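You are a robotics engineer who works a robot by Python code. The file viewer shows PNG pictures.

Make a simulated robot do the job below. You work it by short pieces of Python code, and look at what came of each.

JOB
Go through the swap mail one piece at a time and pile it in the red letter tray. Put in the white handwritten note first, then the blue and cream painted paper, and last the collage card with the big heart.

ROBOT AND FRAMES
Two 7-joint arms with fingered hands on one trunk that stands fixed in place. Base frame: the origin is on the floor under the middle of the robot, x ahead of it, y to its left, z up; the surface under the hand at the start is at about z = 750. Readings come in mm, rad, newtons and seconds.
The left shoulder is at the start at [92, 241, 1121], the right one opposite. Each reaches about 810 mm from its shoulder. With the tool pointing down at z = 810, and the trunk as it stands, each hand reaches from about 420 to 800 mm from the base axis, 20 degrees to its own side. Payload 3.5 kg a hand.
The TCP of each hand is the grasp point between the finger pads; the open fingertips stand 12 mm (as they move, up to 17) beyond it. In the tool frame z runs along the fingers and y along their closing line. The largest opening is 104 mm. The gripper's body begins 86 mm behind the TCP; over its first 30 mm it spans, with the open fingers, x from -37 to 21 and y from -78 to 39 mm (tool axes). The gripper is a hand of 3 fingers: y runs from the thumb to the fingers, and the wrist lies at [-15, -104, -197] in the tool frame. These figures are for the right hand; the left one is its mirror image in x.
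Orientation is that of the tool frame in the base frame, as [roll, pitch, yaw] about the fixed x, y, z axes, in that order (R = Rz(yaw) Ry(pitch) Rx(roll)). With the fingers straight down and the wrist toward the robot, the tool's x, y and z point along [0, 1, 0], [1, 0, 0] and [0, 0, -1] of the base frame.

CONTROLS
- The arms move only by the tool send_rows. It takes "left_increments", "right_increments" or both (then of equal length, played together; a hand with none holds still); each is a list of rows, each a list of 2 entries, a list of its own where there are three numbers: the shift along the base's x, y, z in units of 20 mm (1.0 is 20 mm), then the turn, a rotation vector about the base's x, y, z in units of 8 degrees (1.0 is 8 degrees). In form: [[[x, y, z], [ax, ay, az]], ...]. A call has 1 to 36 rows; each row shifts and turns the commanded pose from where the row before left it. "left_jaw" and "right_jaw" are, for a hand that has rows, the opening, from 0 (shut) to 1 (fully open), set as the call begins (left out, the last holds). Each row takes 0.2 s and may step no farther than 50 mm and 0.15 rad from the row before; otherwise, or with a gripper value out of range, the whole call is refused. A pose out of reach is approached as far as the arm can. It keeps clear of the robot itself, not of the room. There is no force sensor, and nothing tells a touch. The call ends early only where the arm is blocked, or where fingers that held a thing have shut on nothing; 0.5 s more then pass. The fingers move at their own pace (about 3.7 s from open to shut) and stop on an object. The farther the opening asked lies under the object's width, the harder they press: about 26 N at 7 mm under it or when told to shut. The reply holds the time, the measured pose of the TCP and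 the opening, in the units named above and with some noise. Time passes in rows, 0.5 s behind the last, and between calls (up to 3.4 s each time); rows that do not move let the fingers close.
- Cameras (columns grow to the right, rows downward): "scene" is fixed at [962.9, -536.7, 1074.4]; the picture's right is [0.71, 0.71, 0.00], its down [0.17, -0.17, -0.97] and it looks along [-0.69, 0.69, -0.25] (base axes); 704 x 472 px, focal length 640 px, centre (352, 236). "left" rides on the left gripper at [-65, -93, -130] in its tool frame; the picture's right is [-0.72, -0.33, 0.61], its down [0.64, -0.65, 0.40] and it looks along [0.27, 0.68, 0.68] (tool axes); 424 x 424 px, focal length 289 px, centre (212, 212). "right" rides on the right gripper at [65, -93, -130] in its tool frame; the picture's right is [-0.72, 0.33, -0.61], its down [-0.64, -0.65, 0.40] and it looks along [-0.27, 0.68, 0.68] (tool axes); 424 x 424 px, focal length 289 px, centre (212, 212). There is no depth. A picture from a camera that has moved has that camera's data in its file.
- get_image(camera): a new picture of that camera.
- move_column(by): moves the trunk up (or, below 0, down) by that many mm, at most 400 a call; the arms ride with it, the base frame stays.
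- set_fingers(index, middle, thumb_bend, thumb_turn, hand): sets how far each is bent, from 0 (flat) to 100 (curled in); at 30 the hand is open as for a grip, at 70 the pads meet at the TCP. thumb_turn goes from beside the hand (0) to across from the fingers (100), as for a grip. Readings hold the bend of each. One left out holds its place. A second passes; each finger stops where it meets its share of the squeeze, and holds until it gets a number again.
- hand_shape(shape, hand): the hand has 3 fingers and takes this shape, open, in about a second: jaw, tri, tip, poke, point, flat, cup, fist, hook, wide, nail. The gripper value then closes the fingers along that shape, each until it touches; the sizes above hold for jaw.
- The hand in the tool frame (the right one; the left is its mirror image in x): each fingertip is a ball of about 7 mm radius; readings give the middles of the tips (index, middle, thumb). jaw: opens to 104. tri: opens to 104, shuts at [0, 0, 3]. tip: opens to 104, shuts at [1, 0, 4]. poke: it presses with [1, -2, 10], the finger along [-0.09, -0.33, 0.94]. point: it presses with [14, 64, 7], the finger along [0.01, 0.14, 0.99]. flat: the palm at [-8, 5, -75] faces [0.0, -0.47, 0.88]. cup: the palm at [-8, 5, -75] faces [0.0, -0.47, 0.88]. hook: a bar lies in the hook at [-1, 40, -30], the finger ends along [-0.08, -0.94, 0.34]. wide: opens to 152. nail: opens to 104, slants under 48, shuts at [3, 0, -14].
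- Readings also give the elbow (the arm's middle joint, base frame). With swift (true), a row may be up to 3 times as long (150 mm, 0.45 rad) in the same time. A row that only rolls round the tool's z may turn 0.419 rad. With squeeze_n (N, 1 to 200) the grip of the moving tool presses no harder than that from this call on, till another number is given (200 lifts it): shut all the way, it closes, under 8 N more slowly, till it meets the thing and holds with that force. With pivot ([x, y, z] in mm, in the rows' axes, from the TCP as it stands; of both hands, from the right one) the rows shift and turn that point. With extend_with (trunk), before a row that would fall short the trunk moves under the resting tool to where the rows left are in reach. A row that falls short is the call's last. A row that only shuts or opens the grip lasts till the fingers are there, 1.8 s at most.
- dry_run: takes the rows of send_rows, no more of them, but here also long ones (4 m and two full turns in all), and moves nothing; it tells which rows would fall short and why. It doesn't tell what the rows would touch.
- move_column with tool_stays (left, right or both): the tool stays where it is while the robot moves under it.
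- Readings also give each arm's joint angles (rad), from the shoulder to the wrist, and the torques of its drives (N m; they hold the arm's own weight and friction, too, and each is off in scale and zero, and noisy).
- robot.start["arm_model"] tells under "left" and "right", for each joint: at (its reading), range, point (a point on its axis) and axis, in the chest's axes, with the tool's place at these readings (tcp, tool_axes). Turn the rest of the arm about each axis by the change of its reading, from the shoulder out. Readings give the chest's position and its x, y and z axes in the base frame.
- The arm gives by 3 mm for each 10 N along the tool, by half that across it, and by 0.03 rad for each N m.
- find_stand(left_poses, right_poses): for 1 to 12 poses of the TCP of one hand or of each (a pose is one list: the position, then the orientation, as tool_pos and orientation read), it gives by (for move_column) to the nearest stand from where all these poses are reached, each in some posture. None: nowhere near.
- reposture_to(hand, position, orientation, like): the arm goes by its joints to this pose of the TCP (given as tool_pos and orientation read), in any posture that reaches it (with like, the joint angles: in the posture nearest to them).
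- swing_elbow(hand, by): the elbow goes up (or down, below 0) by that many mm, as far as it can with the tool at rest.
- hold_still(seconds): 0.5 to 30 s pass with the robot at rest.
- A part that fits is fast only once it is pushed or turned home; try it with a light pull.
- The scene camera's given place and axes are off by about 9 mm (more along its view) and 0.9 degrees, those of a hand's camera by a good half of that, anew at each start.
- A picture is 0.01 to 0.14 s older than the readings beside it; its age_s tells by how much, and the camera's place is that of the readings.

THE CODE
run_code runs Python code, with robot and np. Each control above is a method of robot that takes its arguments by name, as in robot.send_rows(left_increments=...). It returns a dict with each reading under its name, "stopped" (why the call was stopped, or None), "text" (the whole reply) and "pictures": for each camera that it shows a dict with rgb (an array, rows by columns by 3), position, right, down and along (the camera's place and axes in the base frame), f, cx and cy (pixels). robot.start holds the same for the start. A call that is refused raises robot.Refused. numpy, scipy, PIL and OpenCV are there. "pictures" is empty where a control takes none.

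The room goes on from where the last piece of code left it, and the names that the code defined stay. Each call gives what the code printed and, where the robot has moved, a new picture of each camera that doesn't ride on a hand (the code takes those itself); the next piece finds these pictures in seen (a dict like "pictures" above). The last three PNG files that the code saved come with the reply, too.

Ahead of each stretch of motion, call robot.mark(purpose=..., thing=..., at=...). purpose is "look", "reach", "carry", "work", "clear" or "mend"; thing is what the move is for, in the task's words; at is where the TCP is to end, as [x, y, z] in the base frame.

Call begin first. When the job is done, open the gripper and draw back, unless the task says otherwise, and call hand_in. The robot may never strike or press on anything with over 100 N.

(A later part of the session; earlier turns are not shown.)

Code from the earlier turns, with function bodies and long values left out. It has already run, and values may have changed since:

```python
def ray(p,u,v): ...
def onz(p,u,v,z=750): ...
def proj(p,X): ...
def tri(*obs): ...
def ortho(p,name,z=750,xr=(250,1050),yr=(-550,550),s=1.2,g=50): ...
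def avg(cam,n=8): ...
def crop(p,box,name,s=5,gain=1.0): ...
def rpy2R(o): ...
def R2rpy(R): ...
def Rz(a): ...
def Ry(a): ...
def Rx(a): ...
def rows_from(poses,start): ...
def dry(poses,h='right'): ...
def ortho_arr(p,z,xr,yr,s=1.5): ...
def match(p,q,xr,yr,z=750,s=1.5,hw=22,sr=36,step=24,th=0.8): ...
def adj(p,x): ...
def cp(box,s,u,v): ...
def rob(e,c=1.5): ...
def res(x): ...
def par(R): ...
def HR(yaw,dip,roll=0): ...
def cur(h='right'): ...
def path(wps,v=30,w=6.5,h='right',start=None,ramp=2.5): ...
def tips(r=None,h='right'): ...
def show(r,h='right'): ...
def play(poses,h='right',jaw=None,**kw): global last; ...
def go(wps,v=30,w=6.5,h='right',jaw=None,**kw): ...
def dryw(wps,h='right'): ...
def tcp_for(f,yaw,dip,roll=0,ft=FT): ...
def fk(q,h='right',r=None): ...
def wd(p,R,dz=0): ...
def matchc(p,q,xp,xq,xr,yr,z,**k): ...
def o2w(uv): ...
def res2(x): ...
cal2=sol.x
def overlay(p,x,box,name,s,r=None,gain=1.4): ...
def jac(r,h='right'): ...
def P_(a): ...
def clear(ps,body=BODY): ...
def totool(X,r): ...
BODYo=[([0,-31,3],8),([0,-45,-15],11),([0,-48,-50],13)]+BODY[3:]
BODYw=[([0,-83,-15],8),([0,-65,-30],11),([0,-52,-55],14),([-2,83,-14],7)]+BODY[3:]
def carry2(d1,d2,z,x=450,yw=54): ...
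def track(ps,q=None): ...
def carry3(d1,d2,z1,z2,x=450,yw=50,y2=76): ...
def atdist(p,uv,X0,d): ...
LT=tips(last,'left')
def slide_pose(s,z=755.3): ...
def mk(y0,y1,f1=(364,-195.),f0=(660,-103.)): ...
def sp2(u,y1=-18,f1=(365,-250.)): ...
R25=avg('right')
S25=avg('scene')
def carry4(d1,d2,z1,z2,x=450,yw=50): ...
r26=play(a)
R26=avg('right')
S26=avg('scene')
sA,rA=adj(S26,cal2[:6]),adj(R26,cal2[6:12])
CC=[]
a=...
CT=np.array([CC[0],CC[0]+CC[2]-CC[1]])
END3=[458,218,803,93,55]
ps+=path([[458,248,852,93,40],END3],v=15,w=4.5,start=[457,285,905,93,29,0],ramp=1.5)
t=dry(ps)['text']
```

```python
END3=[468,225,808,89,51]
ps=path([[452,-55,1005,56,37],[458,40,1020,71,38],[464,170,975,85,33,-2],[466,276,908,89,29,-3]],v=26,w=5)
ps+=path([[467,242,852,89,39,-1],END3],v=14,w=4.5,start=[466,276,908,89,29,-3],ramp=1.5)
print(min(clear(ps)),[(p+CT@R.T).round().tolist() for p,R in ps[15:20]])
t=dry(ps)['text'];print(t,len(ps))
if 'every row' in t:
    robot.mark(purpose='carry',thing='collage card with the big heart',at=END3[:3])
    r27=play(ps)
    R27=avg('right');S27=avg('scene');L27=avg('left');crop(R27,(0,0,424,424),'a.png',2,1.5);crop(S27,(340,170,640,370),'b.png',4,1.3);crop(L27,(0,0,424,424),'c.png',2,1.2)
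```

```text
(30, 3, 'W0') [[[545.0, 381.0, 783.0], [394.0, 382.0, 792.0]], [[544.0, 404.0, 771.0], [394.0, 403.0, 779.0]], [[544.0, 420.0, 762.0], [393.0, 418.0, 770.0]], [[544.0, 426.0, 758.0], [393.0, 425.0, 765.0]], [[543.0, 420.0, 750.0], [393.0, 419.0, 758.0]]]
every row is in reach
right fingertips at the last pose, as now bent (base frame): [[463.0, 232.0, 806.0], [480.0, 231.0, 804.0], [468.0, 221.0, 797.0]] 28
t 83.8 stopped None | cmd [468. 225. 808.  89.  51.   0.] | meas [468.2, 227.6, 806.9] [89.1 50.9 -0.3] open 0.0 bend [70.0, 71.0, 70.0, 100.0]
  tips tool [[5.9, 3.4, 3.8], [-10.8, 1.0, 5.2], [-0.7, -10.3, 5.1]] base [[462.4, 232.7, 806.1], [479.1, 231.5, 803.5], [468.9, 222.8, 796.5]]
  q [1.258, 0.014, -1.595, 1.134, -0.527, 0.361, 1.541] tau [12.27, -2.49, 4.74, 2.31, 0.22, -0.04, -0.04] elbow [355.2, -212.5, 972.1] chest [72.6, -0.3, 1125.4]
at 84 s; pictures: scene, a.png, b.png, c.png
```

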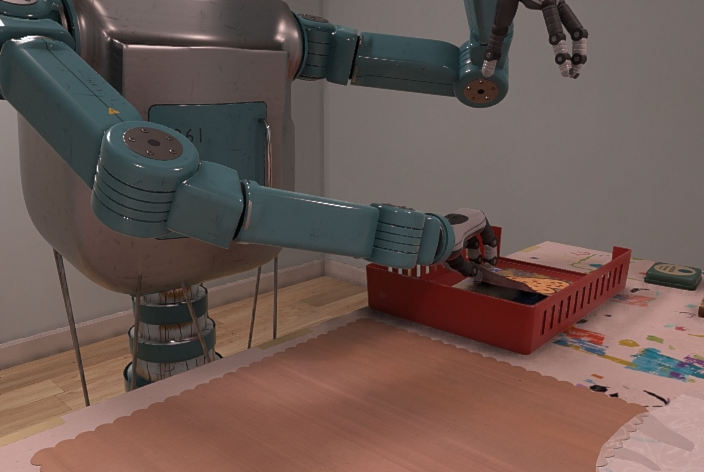

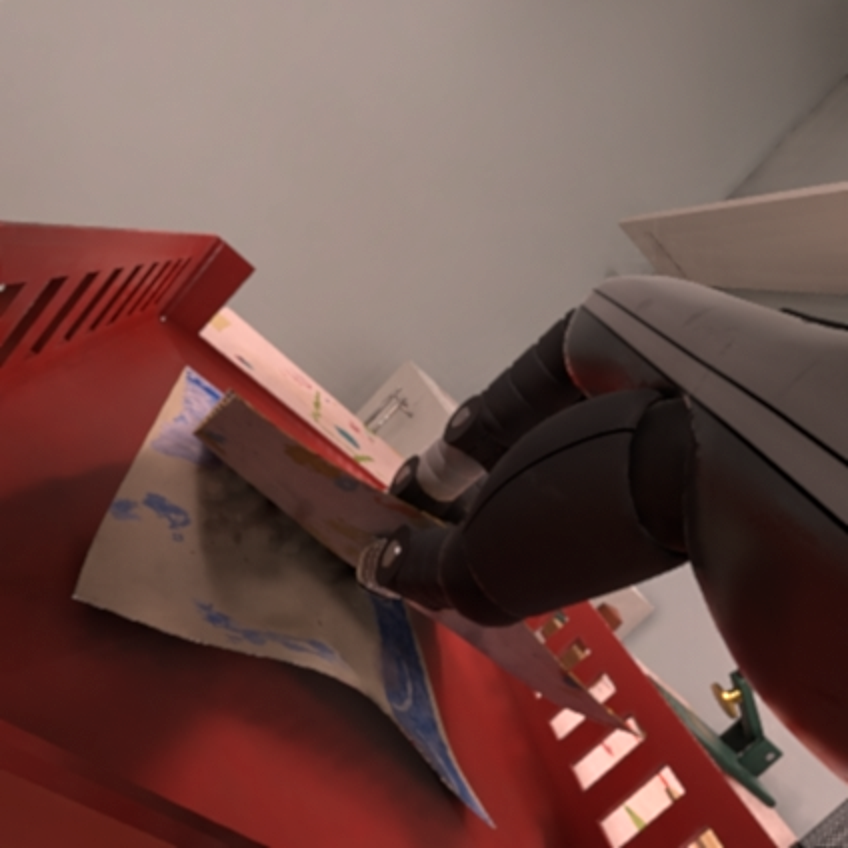

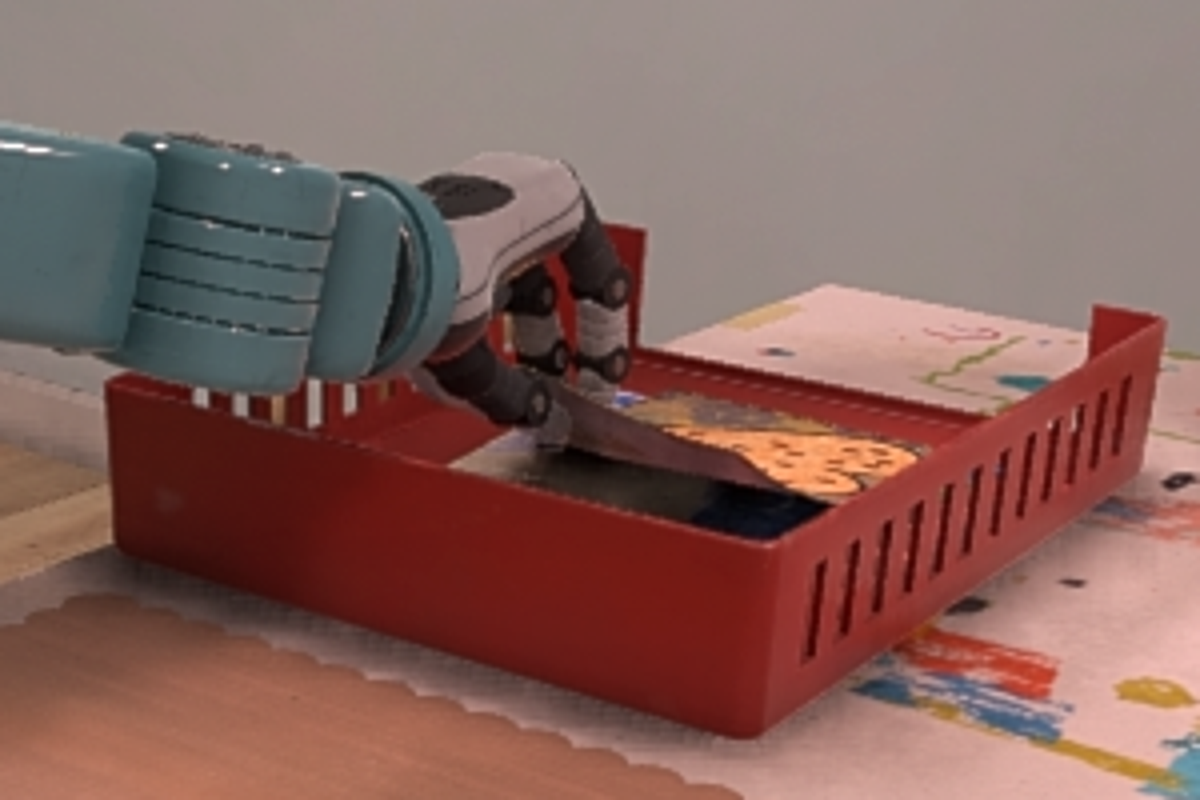

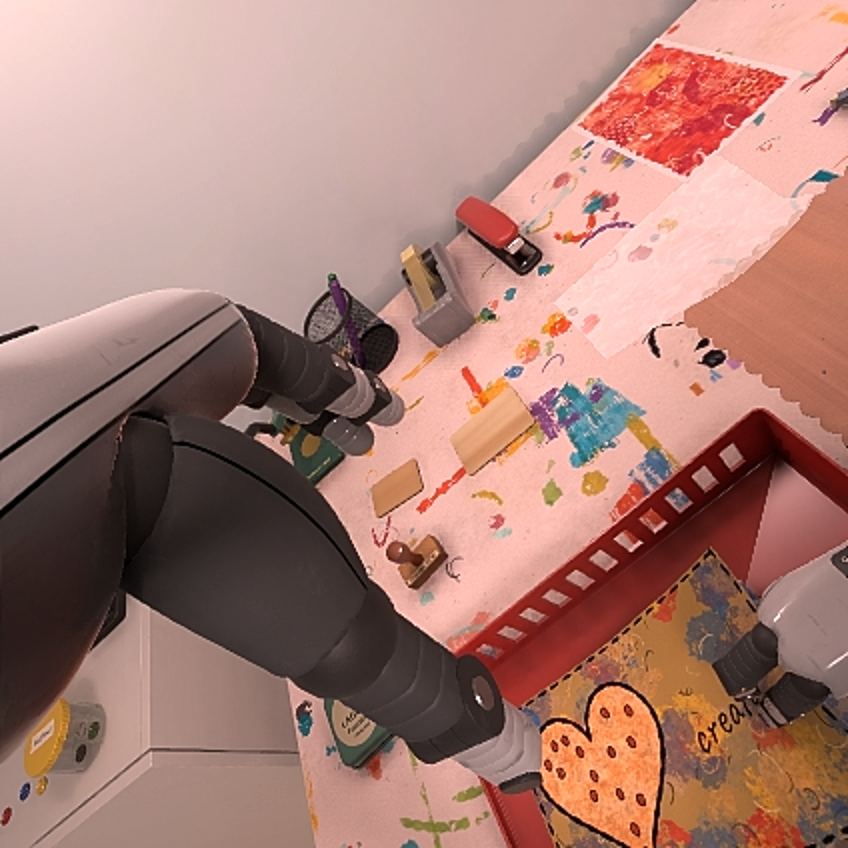

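```python
ps=[P_(END3+[0]),P_([468,224,807.5,89,52,0])]+path([[468,205,808,89,64],[468,196,842,88,68]],v=12,w=4,start=[468,224,807.5,89,52,0])
cl=clear(ps,BODYo);print(cl)
if min(cl)[0]>=9:
    robot.mark(purpose='clear',thing='collage card with the big heart',at=[468,196,842])
    r28=play(ps,jaw=0.3)
    R28=avg('right');S28=avg('scene');L28=avg('left');crop(R28,(0,0,424,424),'a.png',2,1.5);crop(S28,(340,170,640,370),'b.png',4,1.3);crop(L28,(0,0,424,424),'c.png',2,1.2)
```

```text
[(27, 0, 'T'), (27, 0, 'T'), (25, 2, 'W0'), (22, 2, 'W0'), (19, 2, 'W0'), (16, 2, 'W0'), (23, 2, 'W0'), (25, 1, 'W0'), (28, 1, 'W0'), (30, 1, 'W0')]
t 87.0 stopped None | cmd [468. 196. 842.  88.  68.   0.] | meas [469.1, 196.8, 841.7] [88.4 67.9 -0.1] open 44.5 bend [52.0, 52.0, 53.0, 100.0]
  tips tool [[7.3, 29.7, 4.1], [-10.2, 29.9, 3.7], [0.0, -31.0, 2.8]] base [[462.6, 226.1, 849.1], [480.1, 225.6, 849.5], [468.4, 169.1, 827.4]]
  q [1.758, -0.007, -2.028, 1.351, -0.433, 0.197, 1.997] tau [13.92, -0.19, 5.9, -0.98, 0.05, -0.16, -0.06] elbow [392.4, -214.9, 1105.9] chest [72.6, -0.4, 1125.4]
at 87 s; pictures: scene, a.png, b.png, c.png
```

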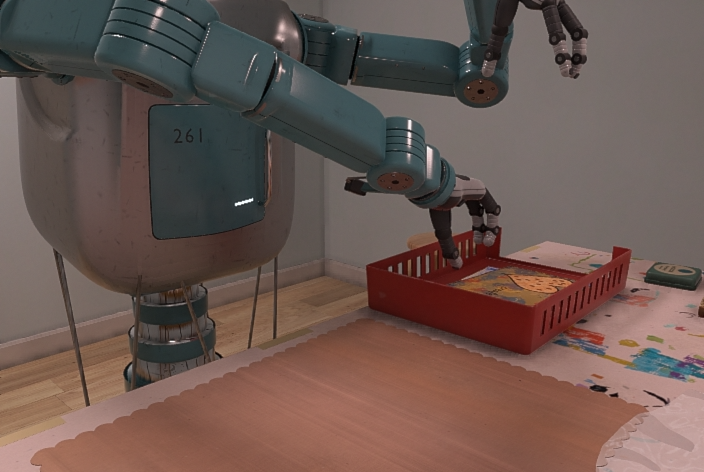

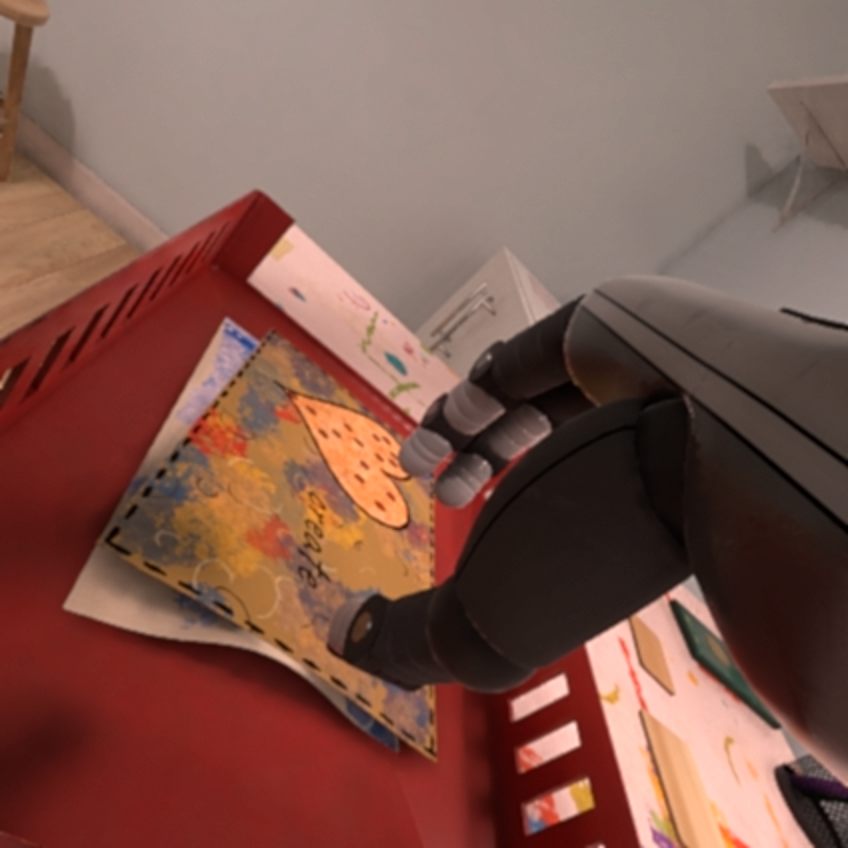

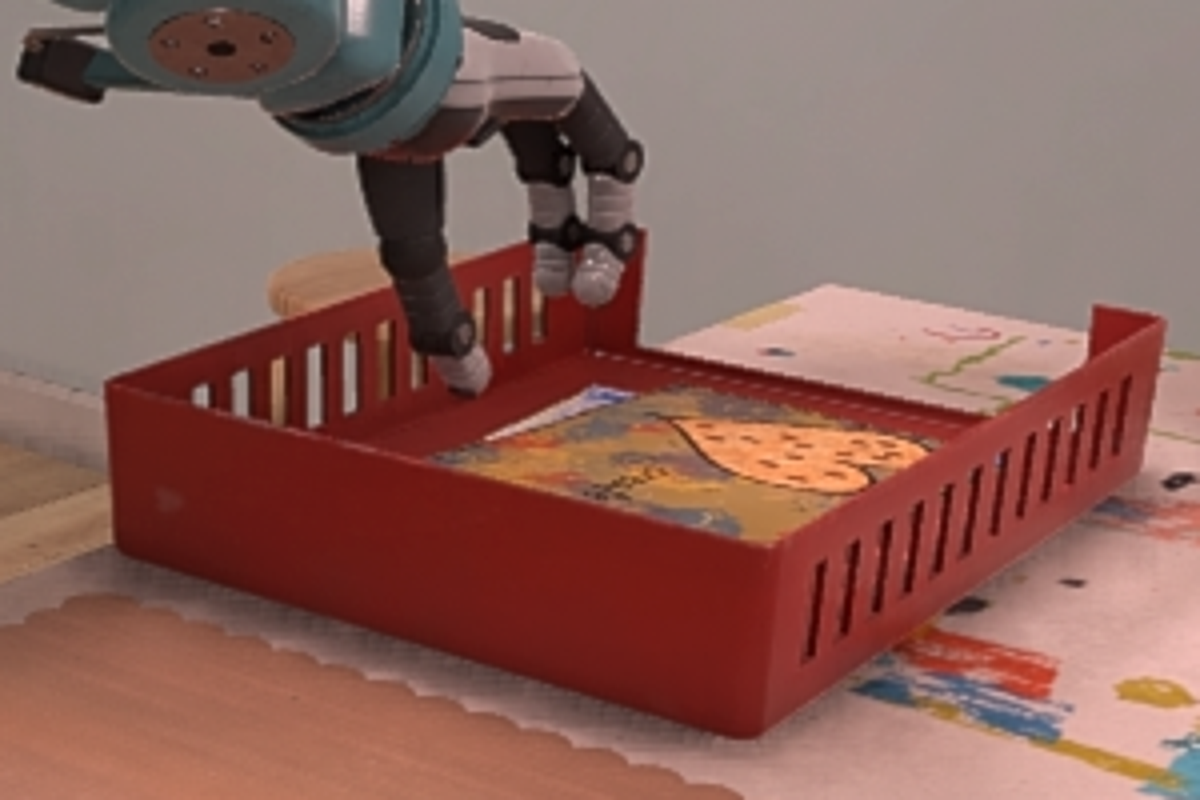

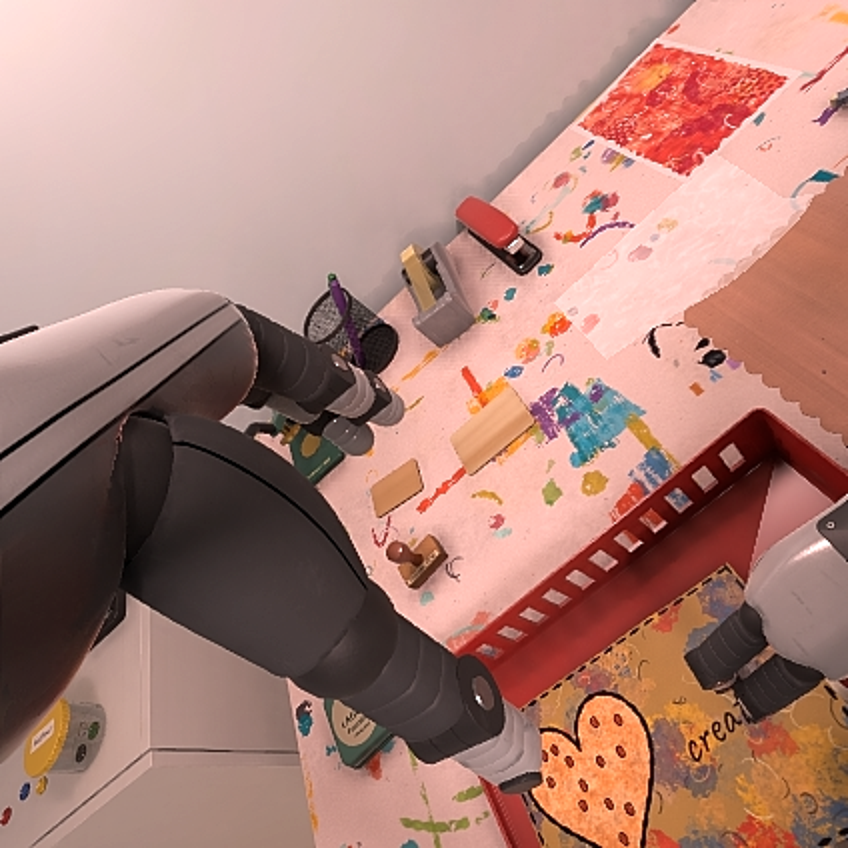

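```python
ps=path([[472,185,885,85,69,0],[500,-20,945,48,76,0]],v=30,w=6)
t=dry(ps)['text'];print(t,min(clear(ps,BODYw)))
if 'every row' in t:
    robot.mark(purpose='clear',thing='collage card with the big heart',at=[500,-20,945])
    r29=play(ps,jaw=1.0)
    R29=avg('right');S29=avg('scene');L29=avg('left');crop(R29,(0,0,424,424),'a.png',2,1.3);crop(S29,(340,170,640,370),'b.png',4,1.3);crop(L29,(0,0,424,424),'c.png',2,1.2)
    print('card corner',tri((adj(R28,cal2[6:12]),437/2,760/2),(adj(L28,cal2[12:18]),728/2,563/2)))
```

```text
every row is in reach
right fingertips at the last pose, as now bent (base frame): [[516.0, 8.0, 947.0], [529.0, -3.0, 947.0], [481.0, -40.0, 934.0]] (12, 0, 'W0')
t 89.6 stopped None | cmd [500. -20. 945.  48.  76.   0.] | meas [499.6, -16.7, 942.8] [47.9 75.8  0.1] open 151.1 bend [14.0, 16.0, 0.0, 100.0]
  tips tool [[5.4, 82.8, -14.0], [-11.6, 83.1, -13.9], [-0.1, -83.7, -14.9]] base [[547.2, 43.9, 976.7], [560.0, 32.7, 976.6], [442.8, -79.7, 936.7]]
  q [2.557, 0.283, -2.546, 2.119, 0.037, -0.316, 2.318] tau [11.8, -0.56, 3.12, -3.15, -0.26, -0.39, -0.08] elbow [318.2, -307.3, 1312.9] chest [72.8, -0.4, 1125.1]
card corner (array([559. , 204.7, 762.8]), [1.9, 1.9])
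at 90 s; pictures: scene, a.png, b.png, c.png
```

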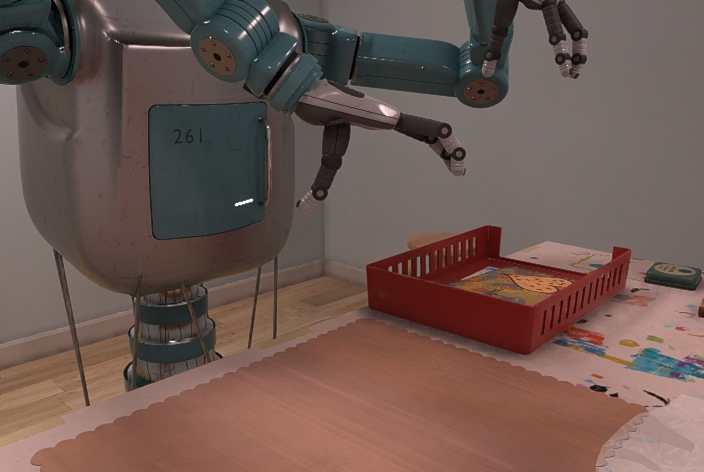

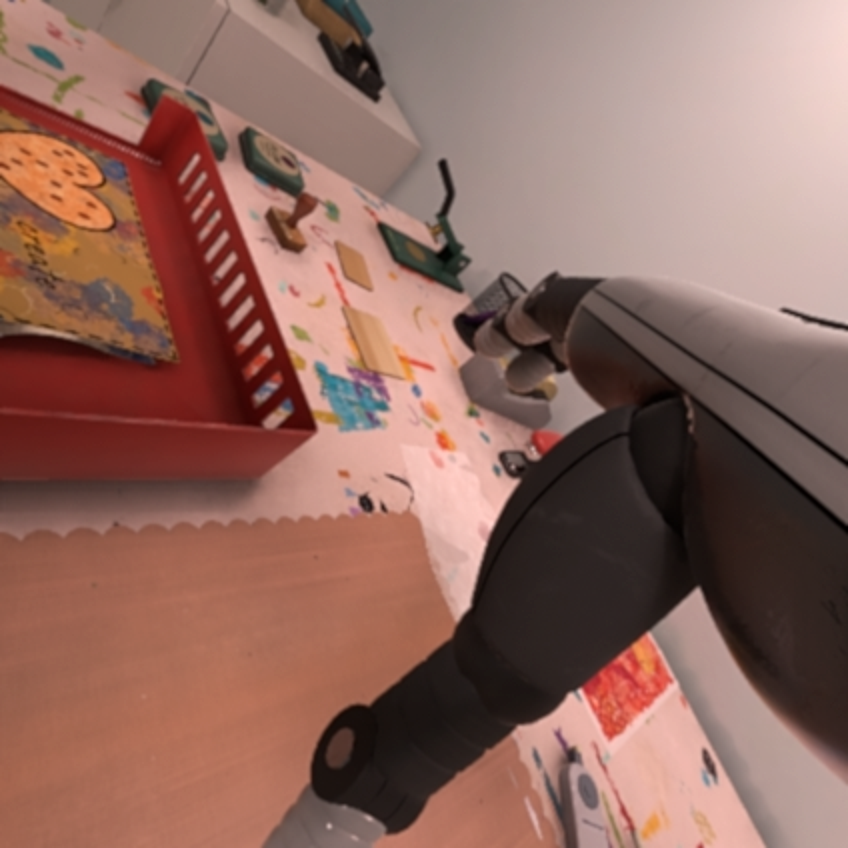

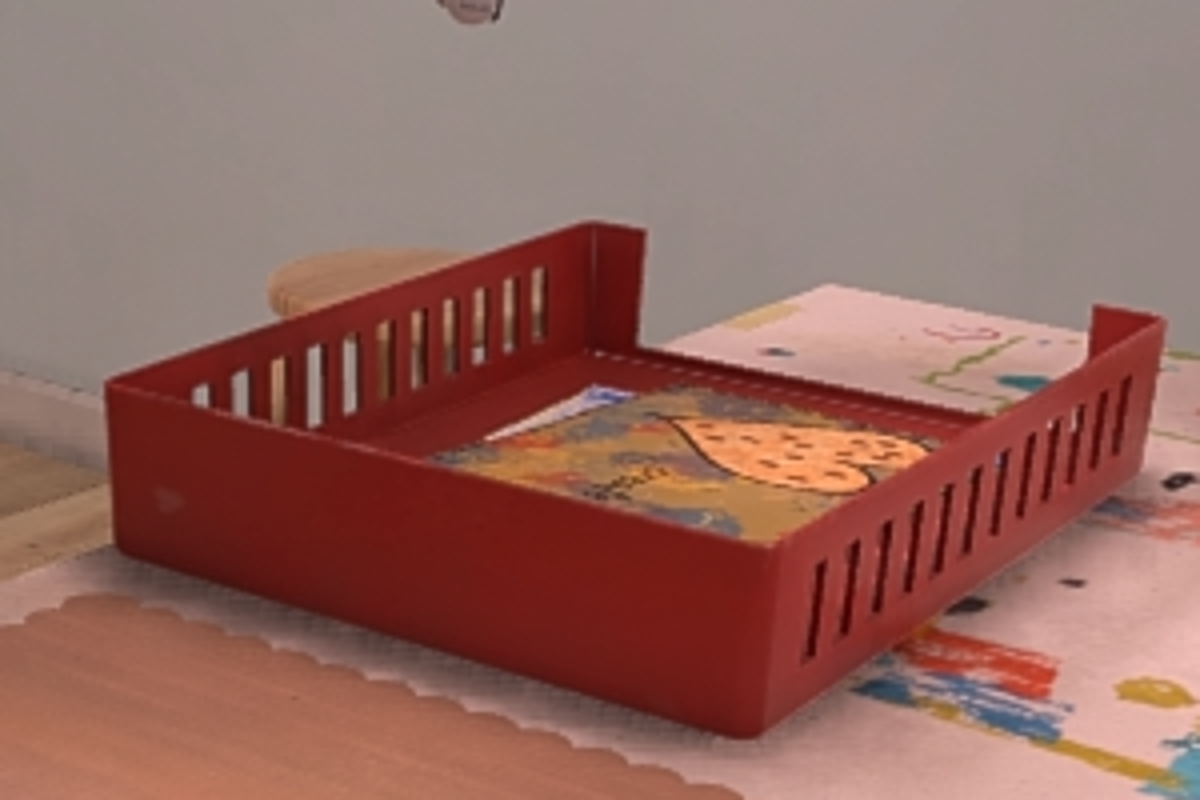

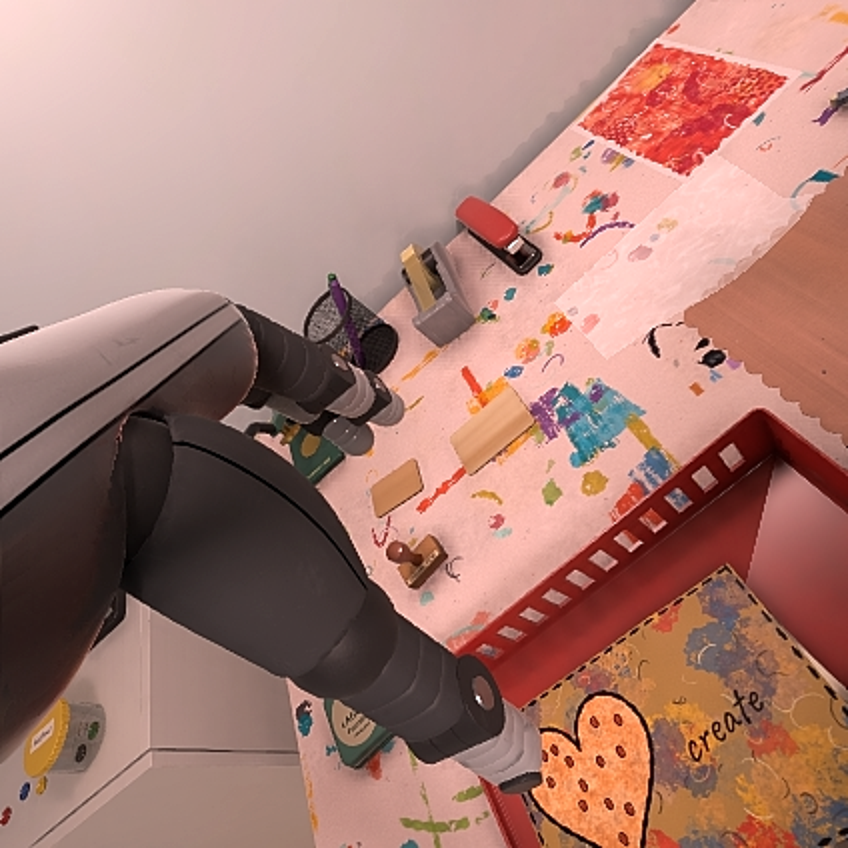

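Request:
hand_in()

```text
Handed in.
```

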